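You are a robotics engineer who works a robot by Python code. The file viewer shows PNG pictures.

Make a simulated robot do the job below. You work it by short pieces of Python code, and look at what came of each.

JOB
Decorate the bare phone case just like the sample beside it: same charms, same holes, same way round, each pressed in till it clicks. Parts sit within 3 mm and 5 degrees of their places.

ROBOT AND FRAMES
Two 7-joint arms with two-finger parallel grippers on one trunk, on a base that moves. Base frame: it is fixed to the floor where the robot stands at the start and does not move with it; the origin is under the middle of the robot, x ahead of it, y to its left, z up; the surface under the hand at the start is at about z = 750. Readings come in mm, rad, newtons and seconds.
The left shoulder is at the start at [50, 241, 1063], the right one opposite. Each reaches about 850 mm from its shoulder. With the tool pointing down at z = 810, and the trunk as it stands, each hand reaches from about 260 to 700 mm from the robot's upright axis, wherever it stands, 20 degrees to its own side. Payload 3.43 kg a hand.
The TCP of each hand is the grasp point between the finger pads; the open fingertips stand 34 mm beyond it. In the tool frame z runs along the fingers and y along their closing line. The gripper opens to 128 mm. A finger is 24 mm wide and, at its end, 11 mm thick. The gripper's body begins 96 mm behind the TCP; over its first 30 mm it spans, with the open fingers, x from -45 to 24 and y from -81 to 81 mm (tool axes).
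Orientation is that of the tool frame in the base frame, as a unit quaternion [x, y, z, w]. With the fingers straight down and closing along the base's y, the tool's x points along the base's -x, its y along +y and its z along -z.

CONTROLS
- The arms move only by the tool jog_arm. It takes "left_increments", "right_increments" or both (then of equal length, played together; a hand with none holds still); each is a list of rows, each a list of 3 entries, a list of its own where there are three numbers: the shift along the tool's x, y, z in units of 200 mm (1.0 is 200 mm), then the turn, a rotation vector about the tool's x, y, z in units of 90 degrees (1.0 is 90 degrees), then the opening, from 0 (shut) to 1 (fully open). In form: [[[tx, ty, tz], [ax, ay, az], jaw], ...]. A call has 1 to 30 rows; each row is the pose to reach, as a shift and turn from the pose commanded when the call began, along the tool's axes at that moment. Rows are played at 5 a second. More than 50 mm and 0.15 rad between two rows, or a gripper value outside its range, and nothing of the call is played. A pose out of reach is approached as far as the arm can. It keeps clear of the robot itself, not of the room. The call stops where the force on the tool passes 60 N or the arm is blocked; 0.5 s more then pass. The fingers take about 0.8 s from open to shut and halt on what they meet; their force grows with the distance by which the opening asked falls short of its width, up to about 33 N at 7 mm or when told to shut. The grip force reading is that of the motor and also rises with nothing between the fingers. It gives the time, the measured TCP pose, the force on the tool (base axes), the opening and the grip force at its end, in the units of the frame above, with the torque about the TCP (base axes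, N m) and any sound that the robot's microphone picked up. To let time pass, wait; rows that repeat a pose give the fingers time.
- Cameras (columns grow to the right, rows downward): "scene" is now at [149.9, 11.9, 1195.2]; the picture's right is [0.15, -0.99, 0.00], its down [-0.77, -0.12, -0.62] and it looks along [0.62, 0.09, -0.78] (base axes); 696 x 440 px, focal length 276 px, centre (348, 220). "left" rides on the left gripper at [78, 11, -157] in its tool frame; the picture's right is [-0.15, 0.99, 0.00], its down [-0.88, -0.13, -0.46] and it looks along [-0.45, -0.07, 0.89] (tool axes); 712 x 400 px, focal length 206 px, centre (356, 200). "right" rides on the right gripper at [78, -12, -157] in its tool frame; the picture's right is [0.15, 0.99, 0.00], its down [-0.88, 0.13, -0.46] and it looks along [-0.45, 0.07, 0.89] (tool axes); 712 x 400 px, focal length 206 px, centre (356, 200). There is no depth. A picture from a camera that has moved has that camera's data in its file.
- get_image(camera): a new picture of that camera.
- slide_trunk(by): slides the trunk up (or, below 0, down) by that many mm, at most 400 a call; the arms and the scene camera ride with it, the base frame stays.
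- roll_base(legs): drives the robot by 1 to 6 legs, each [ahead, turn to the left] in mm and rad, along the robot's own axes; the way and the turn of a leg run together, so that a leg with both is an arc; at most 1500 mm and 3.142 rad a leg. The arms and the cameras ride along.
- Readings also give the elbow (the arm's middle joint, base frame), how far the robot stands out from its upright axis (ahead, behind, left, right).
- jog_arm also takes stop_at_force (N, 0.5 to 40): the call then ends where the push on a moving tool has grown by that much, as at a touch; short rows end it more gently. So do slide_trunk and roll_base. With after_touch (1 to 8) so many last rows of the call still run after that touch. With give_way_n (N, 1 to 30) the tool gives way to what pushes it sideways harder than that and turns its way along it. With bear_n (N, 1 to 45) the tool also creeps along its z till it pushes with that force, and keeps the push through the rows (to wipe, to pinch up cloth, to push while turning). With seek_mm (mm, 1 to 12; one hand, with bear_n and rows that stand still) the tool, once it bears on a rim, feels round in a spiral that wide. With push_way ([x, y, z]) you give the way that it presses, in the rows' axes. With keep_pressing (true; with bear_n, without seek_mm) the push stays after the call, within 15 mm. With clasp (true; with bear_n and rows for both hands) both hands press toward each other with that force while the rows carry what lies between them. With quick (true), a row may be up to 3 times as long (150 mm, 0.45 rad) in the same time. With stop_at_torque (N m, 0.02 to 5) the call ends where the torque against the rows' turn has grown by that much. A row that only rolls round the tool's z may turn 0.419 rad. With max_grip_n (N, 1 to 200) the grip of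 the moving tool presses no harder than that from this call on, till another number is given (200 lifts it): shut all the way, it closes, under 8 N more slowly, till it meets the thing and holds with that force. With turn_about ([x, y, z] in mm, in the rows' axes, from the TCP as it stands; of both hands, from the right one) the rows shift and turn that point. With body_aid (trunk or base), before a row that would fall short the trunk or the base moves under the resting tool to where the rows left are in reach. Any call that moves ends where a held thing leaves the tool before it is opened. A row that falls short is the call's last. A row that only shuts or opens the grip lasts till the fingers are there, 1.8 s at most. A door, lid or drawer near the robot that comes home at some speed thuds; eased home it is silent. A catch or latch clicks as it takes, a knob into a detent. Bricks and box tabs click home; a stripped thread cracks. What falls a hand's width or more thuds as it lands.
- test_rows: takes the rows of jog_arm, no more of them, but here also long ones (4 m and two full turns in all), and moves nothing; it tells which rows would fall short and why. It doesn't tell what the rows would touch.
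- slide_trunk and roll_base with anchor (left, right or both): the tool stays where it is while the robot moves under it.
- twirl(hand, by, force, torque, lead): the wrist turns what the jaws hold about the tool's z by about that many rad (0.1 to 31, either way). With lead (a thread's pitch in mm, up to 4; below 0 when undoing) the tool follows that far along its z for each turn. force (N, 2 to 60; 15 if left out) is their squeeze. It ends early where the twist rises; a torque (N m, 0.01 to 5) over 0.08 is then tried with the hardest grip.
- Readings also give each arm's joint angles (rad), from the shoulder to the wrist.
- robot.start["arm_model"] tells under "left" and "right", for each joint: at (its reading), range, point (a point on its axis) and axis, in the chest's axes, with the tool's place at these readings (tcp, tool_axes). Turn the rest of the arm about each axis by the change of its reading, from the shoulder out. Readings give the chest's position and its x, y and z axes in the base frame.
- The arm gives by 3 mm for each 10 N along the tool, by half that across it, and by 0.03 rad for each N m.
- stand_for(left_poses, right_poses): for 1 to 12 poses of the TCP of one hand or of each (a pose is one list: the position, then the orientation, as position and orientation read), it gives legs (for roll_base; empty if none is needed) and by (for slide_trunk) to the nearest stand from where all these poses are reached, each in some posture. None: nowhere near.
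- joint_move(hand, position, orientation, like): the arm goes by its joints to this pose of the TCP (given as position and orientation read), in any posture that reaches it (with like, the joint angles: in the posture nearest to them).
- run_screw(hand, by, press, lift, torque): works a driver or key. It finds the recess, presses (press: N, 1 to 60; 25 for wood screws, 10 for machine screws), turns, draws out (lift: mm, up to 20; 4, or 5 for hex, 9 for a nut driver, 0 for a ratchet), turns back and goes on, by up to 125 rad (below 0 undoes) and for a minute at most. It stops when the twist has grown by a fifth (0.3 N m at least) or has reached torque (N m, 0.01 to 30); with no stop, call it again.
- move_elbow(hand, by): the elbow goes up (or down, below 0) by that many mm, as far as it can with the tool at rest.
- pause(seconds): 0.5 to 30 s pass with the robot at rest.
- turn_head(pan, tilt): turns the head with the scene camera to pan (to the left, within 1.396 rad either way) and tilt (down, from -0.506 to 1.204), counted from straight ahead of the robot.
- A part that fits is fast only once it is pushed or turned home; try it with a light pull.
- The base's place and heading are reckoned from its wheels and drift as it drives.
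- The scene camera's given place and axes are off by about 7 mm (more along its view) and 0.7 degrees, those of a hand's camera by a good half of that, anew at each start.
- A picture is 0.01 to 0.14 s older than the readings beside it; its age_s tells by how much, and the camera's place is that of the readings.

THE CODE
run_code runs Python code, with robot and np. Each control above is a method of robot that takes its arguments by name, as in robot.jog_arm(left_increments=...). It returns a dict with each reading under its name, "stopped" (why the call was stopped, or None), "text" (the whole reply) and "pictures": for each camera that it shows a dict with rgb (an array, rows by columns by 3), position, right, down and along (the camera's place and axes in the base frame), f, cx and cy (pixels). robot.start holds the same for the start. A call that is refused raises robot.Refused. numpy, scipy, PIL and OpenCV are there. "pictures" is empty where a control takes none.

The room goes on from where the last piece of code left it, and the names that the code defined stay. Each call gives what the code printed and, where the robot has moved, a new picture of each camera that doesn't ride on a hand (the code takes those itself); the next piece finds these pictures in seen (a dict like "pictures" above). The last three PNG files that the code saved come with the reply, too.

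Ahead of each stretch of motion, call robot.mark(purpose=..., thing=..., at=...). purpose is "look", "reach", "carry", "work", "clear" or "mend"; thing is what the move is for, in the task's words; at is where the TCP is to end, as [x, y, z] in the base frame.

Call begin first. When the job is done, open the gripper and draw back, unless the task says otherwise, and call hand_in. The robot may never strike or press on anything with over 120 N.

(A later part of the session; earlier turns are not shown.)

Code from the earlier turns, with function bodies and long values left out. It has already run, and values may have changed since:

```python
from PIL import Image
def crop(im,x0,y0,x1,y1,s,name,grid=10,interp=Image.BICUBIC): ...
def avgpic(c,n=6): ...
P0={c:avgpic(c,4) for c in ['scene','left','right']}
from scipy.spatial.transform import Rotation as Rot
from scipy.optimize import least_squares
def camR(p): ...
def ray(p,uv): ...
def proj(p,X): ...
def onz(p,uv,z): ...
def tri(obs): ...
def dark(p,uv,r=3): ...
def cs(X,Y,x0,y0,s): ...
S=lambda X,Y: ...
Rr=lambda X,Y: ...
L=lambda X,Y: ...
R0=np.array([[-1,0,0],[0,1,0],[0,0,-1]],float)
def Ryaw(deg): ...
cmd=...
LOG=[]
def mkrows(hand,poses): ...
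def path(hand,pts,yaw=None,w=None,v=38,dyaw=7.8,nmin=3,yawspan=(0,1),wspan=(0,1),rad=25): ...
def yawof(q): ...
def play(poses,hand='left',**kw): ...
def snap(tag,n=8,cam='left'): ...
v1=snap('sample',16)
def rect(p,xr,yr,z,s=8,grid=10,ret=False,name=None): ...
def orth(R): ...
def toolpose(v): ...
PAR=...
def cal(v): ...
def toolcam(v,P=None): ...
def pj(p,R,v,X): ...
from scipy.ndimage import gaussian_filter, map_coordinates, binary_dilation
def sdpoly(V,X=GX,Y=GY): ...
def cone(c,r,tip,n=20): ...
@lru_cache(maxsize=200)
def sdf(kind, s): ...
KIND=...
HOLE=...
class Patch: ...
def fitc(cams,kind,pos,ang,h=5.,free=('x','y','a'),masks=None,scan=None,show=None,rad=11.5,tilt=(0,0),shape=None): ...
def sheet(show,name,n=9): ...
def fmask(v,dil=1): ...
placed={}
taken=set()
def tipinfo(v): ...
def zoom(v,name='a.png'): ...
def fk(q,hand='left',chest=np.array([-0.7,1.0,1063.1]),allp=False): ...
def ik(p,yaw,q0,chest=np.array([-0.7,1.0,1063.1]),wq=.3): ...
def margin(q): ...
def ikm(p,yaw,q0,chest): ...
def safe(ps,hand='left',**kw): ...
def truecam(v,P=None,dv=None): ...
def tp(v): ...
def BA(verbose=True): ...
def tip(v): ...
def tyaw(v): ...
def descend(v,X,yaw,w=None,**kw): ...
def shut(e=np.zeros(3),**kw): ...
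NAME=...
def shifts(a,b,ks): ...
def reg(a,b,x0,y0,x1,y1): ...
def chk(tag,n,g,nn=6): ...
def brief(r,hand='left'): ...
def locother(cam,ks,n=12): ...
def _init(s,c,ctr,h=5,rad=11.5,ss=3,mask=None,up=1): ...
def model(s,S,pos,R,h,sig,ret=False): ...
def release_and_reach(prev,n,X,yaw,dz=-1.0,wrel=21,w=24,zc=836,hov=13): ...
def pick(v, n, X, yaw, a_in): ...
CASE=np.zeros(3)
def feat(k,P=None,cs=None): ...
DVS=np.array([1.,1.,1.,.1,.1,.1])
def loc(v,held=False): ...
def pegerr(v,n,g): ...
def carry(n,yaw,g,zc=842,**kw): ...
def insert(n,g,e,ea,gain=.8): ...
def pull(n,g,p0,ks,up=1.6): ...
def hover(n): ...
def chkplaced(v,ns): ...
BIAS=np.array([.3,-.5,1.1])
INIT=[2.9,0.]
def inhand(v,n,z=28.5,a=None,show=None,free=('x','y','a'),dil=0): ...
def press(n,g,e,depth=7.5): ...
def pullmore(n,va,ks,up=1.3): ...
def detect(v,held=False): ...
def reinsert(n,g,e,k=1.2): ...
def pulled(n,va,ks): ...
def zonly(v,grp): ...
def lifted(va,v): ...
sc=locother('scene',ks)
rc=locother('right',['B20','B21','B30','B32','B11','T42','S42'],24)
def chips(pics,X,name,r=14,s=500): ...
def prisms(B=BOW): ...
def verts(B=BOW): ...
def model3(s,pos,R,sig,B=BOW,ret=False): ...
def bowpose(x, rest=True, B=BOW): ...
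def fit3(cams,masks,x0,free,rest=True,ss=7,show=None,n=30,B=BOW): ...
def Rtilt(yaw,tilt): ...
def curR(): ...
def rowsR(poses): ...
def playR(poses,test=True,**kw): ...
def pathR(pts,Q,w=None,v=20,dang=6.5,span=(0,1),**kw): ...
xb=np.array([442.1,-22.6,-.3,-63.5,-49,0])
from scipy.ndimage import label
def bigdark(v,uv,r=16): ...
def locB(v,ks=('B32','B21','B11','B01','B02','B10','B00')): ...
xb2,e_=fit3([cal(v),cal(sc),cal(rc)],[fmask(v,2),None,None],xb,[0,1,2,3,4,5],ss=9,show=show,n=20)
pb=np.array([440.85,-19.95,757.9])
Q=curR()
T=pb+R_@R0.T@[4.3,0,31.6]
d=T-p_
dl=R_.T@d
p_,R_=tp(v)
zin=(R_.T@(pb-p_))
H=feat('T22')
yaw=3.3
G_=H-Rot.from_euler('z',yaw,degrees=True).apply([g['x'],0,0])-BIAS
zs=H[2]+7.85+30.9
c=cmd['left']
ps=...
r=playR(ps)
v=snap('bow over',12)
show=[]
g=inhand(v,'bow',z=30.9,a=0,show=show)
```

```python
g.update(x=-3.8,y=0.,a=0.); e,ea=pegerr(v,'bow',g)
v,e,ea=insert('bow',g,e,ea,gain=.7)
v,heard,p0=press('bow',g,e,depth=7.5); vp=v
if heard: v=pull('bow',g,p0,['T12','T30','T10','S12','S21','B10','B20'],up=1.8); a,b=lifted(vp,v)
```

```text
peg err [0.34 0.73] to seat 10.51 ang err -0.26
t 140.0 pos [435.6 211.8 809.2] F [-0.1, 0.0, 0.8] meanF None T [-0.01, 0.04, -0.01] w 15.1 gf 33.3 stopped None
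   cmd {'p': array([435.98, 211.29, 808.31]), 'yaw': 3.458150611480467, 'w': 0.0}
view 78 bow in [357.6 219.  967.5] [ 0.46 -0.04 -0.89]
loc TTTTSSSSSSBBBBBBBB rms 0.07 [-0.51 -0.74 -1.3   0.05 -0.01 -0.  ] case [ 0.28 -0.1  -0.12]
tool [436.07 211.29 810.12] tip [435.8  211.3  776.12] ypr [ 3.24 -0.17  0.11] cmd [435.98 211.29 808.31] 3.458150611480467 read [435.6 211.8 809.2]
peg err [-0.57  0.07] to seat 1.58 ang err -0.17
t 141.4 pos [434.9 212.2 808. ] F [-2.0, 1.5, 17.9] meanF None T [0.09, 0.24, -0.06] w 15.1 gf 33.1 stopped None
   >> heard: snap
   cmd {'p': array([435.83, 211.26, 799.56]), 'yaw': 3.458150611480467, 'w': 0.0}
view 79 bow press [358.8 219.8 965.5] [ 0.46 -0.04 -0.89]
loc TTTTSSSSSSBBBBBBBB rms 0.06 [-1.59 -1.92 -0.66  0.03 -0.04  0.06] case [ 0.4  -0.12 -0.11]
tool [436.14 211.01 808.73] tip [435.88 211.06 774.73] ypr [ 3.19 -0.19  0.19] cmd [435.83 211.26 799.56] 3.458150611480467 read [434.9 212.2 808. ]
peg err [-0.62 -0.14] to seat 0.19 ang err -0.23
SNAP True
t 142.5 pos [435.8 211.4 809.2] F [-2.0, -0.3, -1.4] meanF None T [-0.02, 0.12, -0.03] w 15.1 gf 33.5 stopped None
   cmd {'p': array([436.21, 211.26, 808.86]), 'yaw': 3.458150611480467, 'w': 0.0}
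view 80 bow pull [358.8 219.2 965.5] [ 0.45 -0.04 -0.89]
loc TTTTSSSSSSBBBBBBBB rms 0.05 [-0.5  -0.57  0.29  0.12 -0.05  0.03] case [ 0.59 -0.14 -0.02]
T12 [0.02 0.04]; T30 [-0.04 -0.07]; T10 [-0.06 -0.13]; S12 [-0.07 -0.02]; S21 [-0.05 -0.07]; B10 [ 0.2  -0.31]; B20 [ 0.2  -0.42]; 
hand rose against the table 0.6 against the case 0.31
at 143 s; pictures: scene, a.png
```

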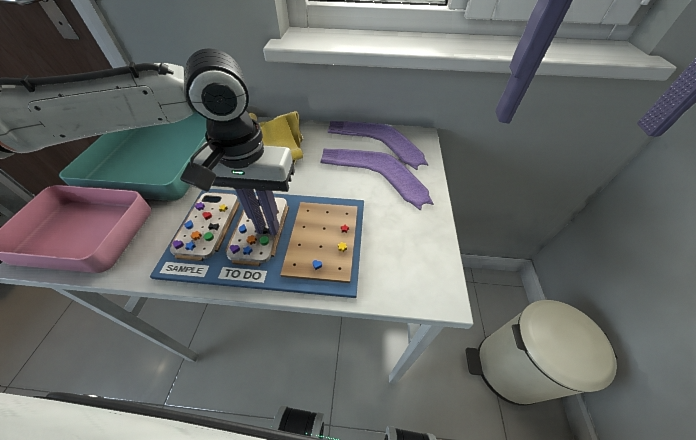

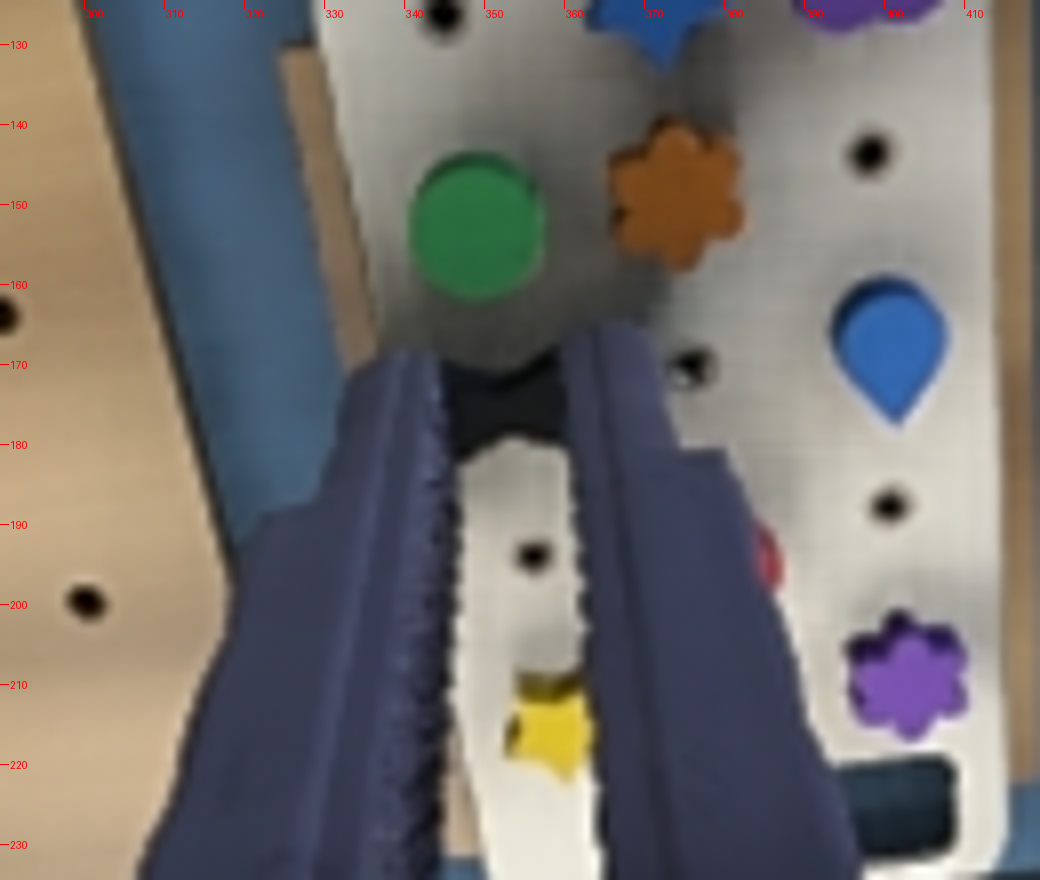

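```python
placed['bow']=True
c=cmd['left']; p=c['p']+[-.3,0,-1.1]
robot.mark(purpose='clear',thing=NAME['bow'],at=[485,205,925])
play([(p,c['yaw'],0),(p,c['yaw'],19.5)])
r=safe(path('left',[[p[0],p[1],850],[485,205,925]],w=128,v=24,wspan=(.35,1),rad=18))
v=snap('final',24); loc(v); tipinfo(v)
for n in HOLE:
    o=[]
    for k,a0 in(('T',PAR['T'][3]+CASE[2]),('S',PAR['T'][3]+PAR['S'][2])):
        H=feat(k+HOLE[n]); f=fitc([cal(v)],KIND[n],H+[0,0,8],3.5,h=7.8,masks=[fmask(v,2)]); o.append((np.round(np.array([f['x'],f['y']])-H[:2],2),round(f['a']-a0,1),f['rms']))
    print(n,*o)
rect(cal(v),(350,530),(185,390),777.8,s=6,name='a.png'); Image.fromarray(v['rgb']).resize((1424,800),Image.BICUBIC).save('b.png')
sc=avgpic('scene',4); Image.fromarray(np.vstack([P0['scene']['rgb'][80:330,0:480],sc['rgb'][80:330,0:480]])).resize((1200,1250),Image.BICUBIC).save('c.png')
print([(q['t'],l) for q in LOG for l in q['text'].split('\n') if 'heard' in l])
```

```text
t 143.2 pos [437.1 211.1 808. ] F [0.3, -0.1, 0.0] meanF None T [-0.02, 0.01, 0.0] w 19.8 gf 0.1 stopped None
   cmd {'p': array([435.91, 211.26, 807.76]), 'yaw': 3.458150611480467, 'w': 19.5}
t 145.3 pos [484.8 204.7 927.6] F [-0.4, 0.1, 0.7] meanF None T [0.01, 0.0, -0.01] w 128.0 gf 0.1 stopped None
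   cmd {'p': array([485., 205., 925.]), 'yaw': 3.458150611480467, 'w': 128.0}
view 81 final [ 407.7  212.5 1083.9] [ 0.45 -0.04 -0.89]
loc TTTTTTSSSSSSBBBBBBBBB rms 0.08 [-0.62 -0.76 -1.08  0.04  0.04 -0.05] case [ 0.36 -0.16  0.01]
tool [485.19 204.04 926.33] tip [484.69 203.88 892.33] ypr [ 3.21  0.2  -0.17] cmd [485. 205. 925.] 3.458150611480467 read [484.8 204.7 927.6]
pflow (array([0.1 , 0.07]), np.float64(-0.8), 3.26) (array([0.11, 0.22]), np.float64(0.2), 6.42)
ystar (array([-0.08, -0.07]), np.float64(-0.5), 4.19) (array([-0.06, -0.01]), np.float64(-0.5), 4.1)
rheart (array([ 0.04, -0.03]), np.float64(-0.4), 2.97) (array([0.12, 0.25]), np.float64(0.3), 3.71)
drop (array([-0.03,  0.02]), np.float64(-1.9), 3.32) (array([0.07, 0.31]), np.float64(-1.7), 5.69)
bow (array([-0.14,  0.01]), np.float64(-1.3), 3.3) (array([-0.05,  0.08]), np.float64(-0.6), 5.42)
oflow (array([-0.01, -0.13]), np.float64(-0.3), 3.73) (array([-0.02,  0.2 ]), np.float64(-0.6), 3.81)
green (array([-0.04,  0.07]), np.float64(-54.0), 3.49) (array([-0.04,  0.42]), np.float64(34.7), 3.33)
pheart (array([-0.09,  0.18]), np.float64(-0.5), 2.58) (array([0.03, 0.4 ]), np.float64(0.1), 7.24)
bstar (array([-0.09,  0.12]), np.float64(-0.3), 3.43) (array([0.04, 0.43]), np.float64(-0.0), 3.24)
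[(37.0, 'heard: snap'), (49.6, 'heard: snap'), (62.9, 'heard: snap'), (74.4, 'heard: snap'), (88.6, 'heard: snap'), (102.0, 'heard: snap'), (113.5, 'heard: snap'), (123.7, 'heard: snap'), (141.4, 'heard: snap')]
at 145 s; pictures: scene, a.png, b.png, c.png
```

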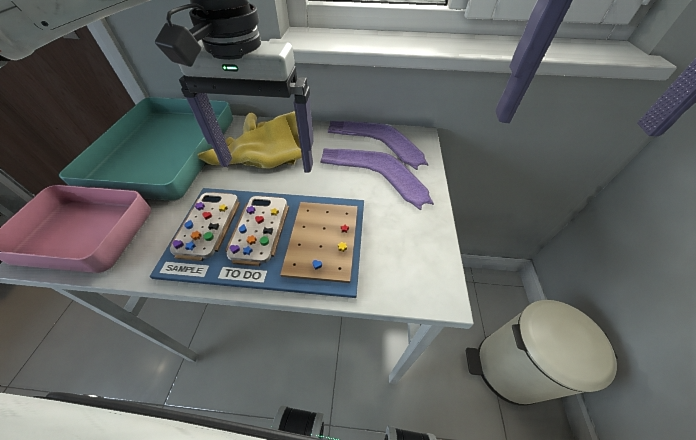

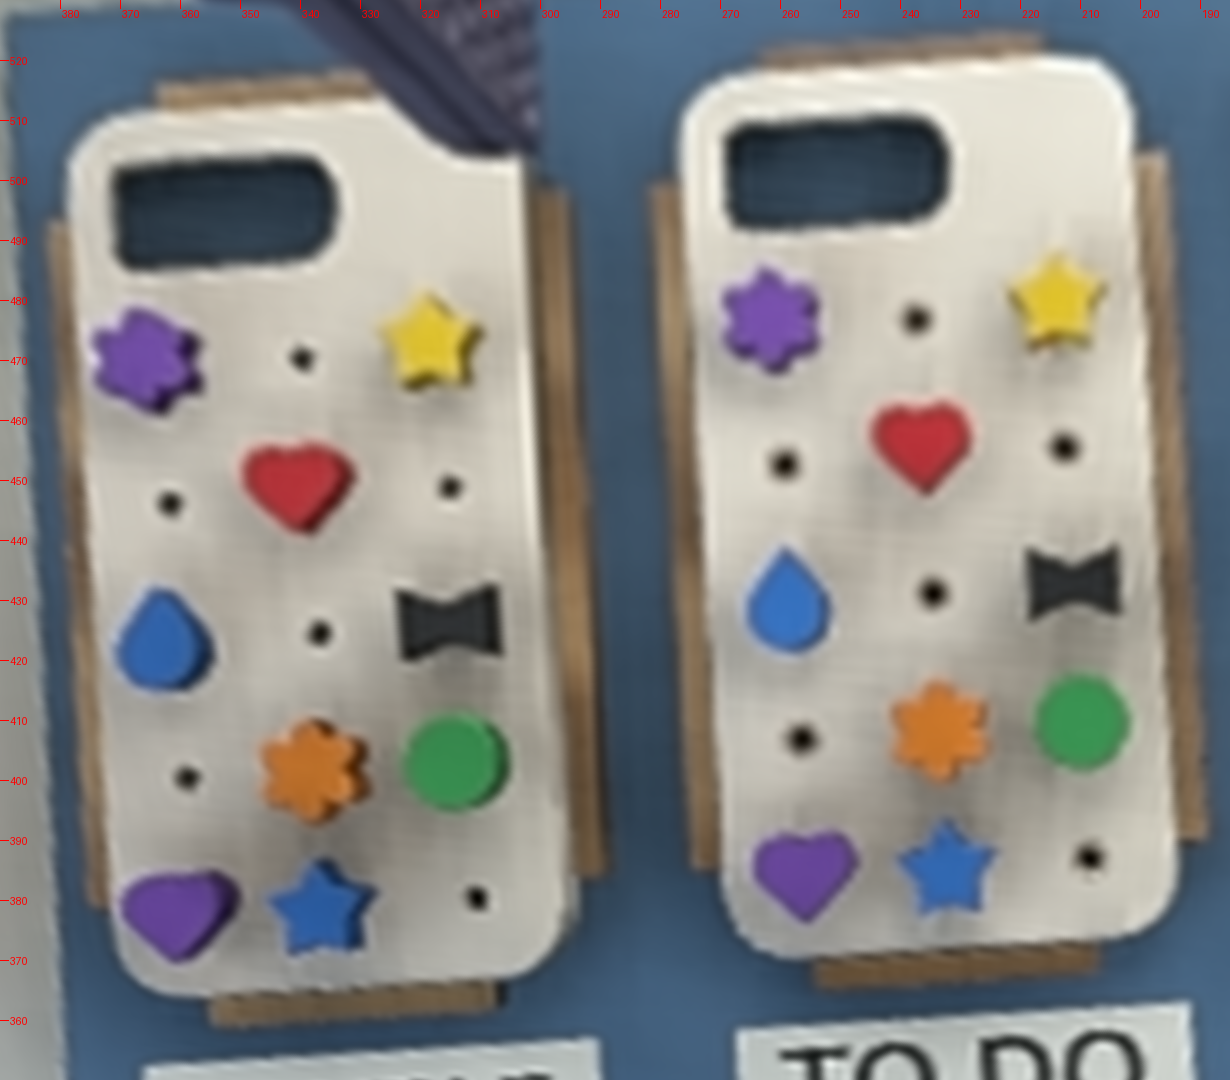

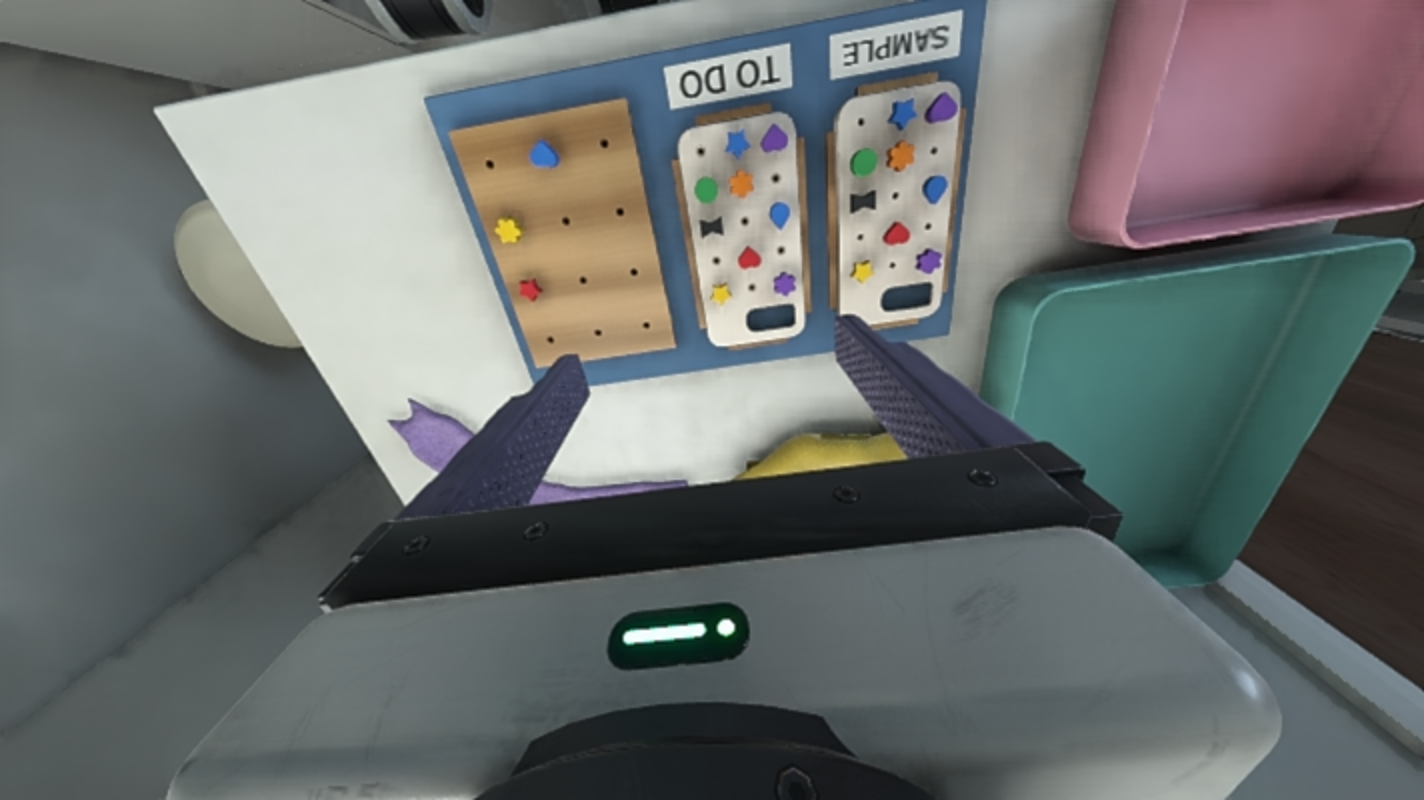

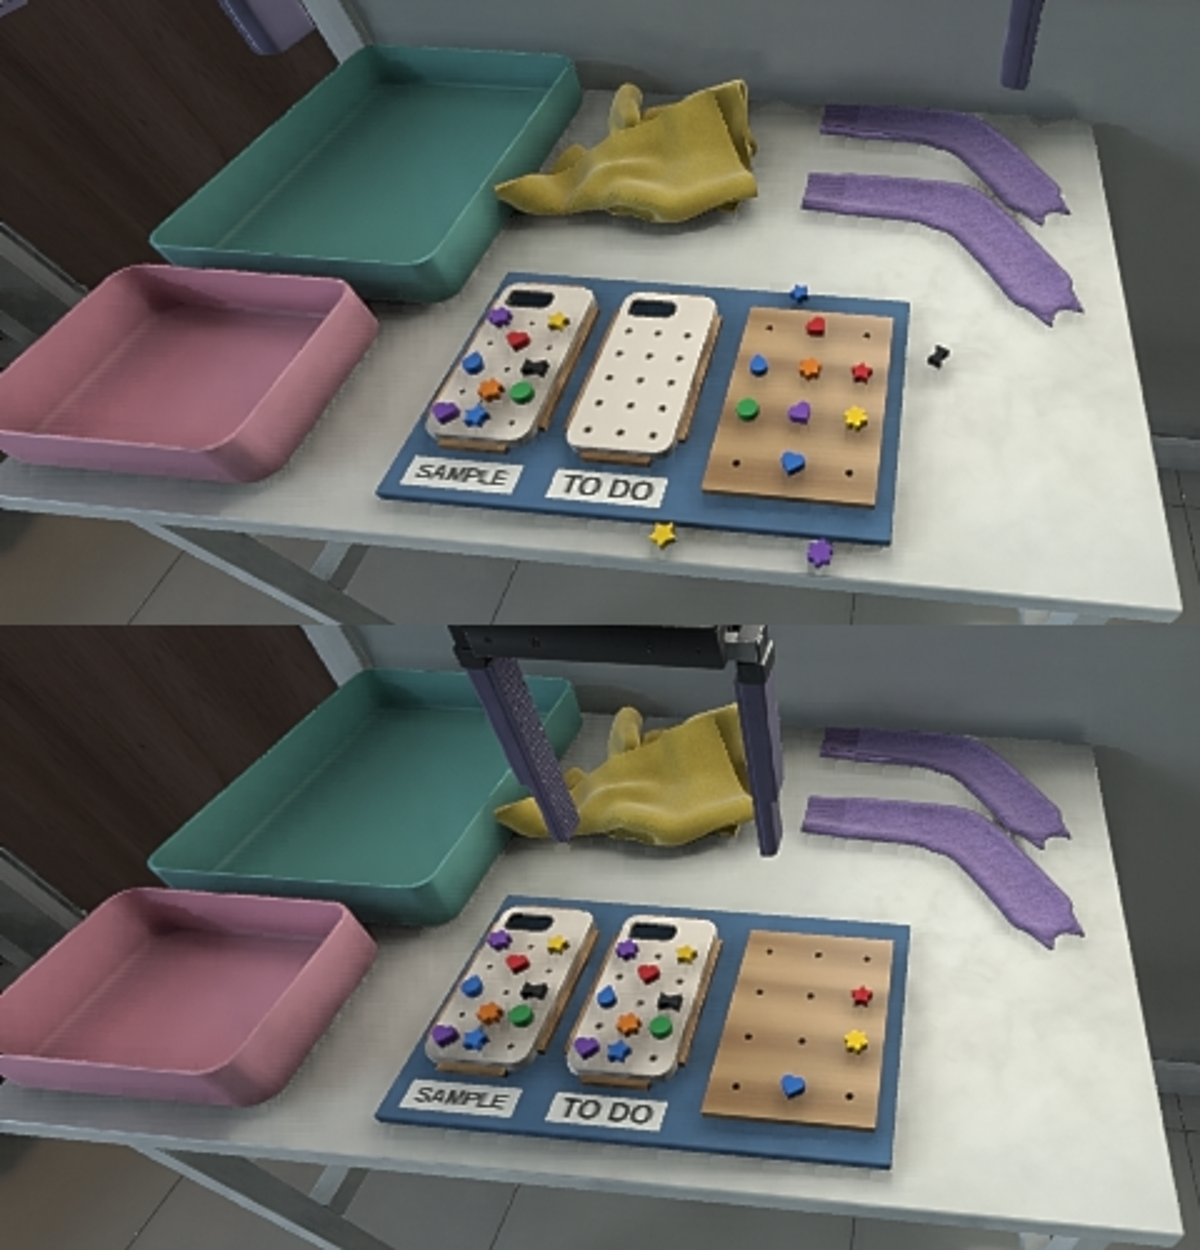

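Request:
hand_in()

```text
Handed in.
```

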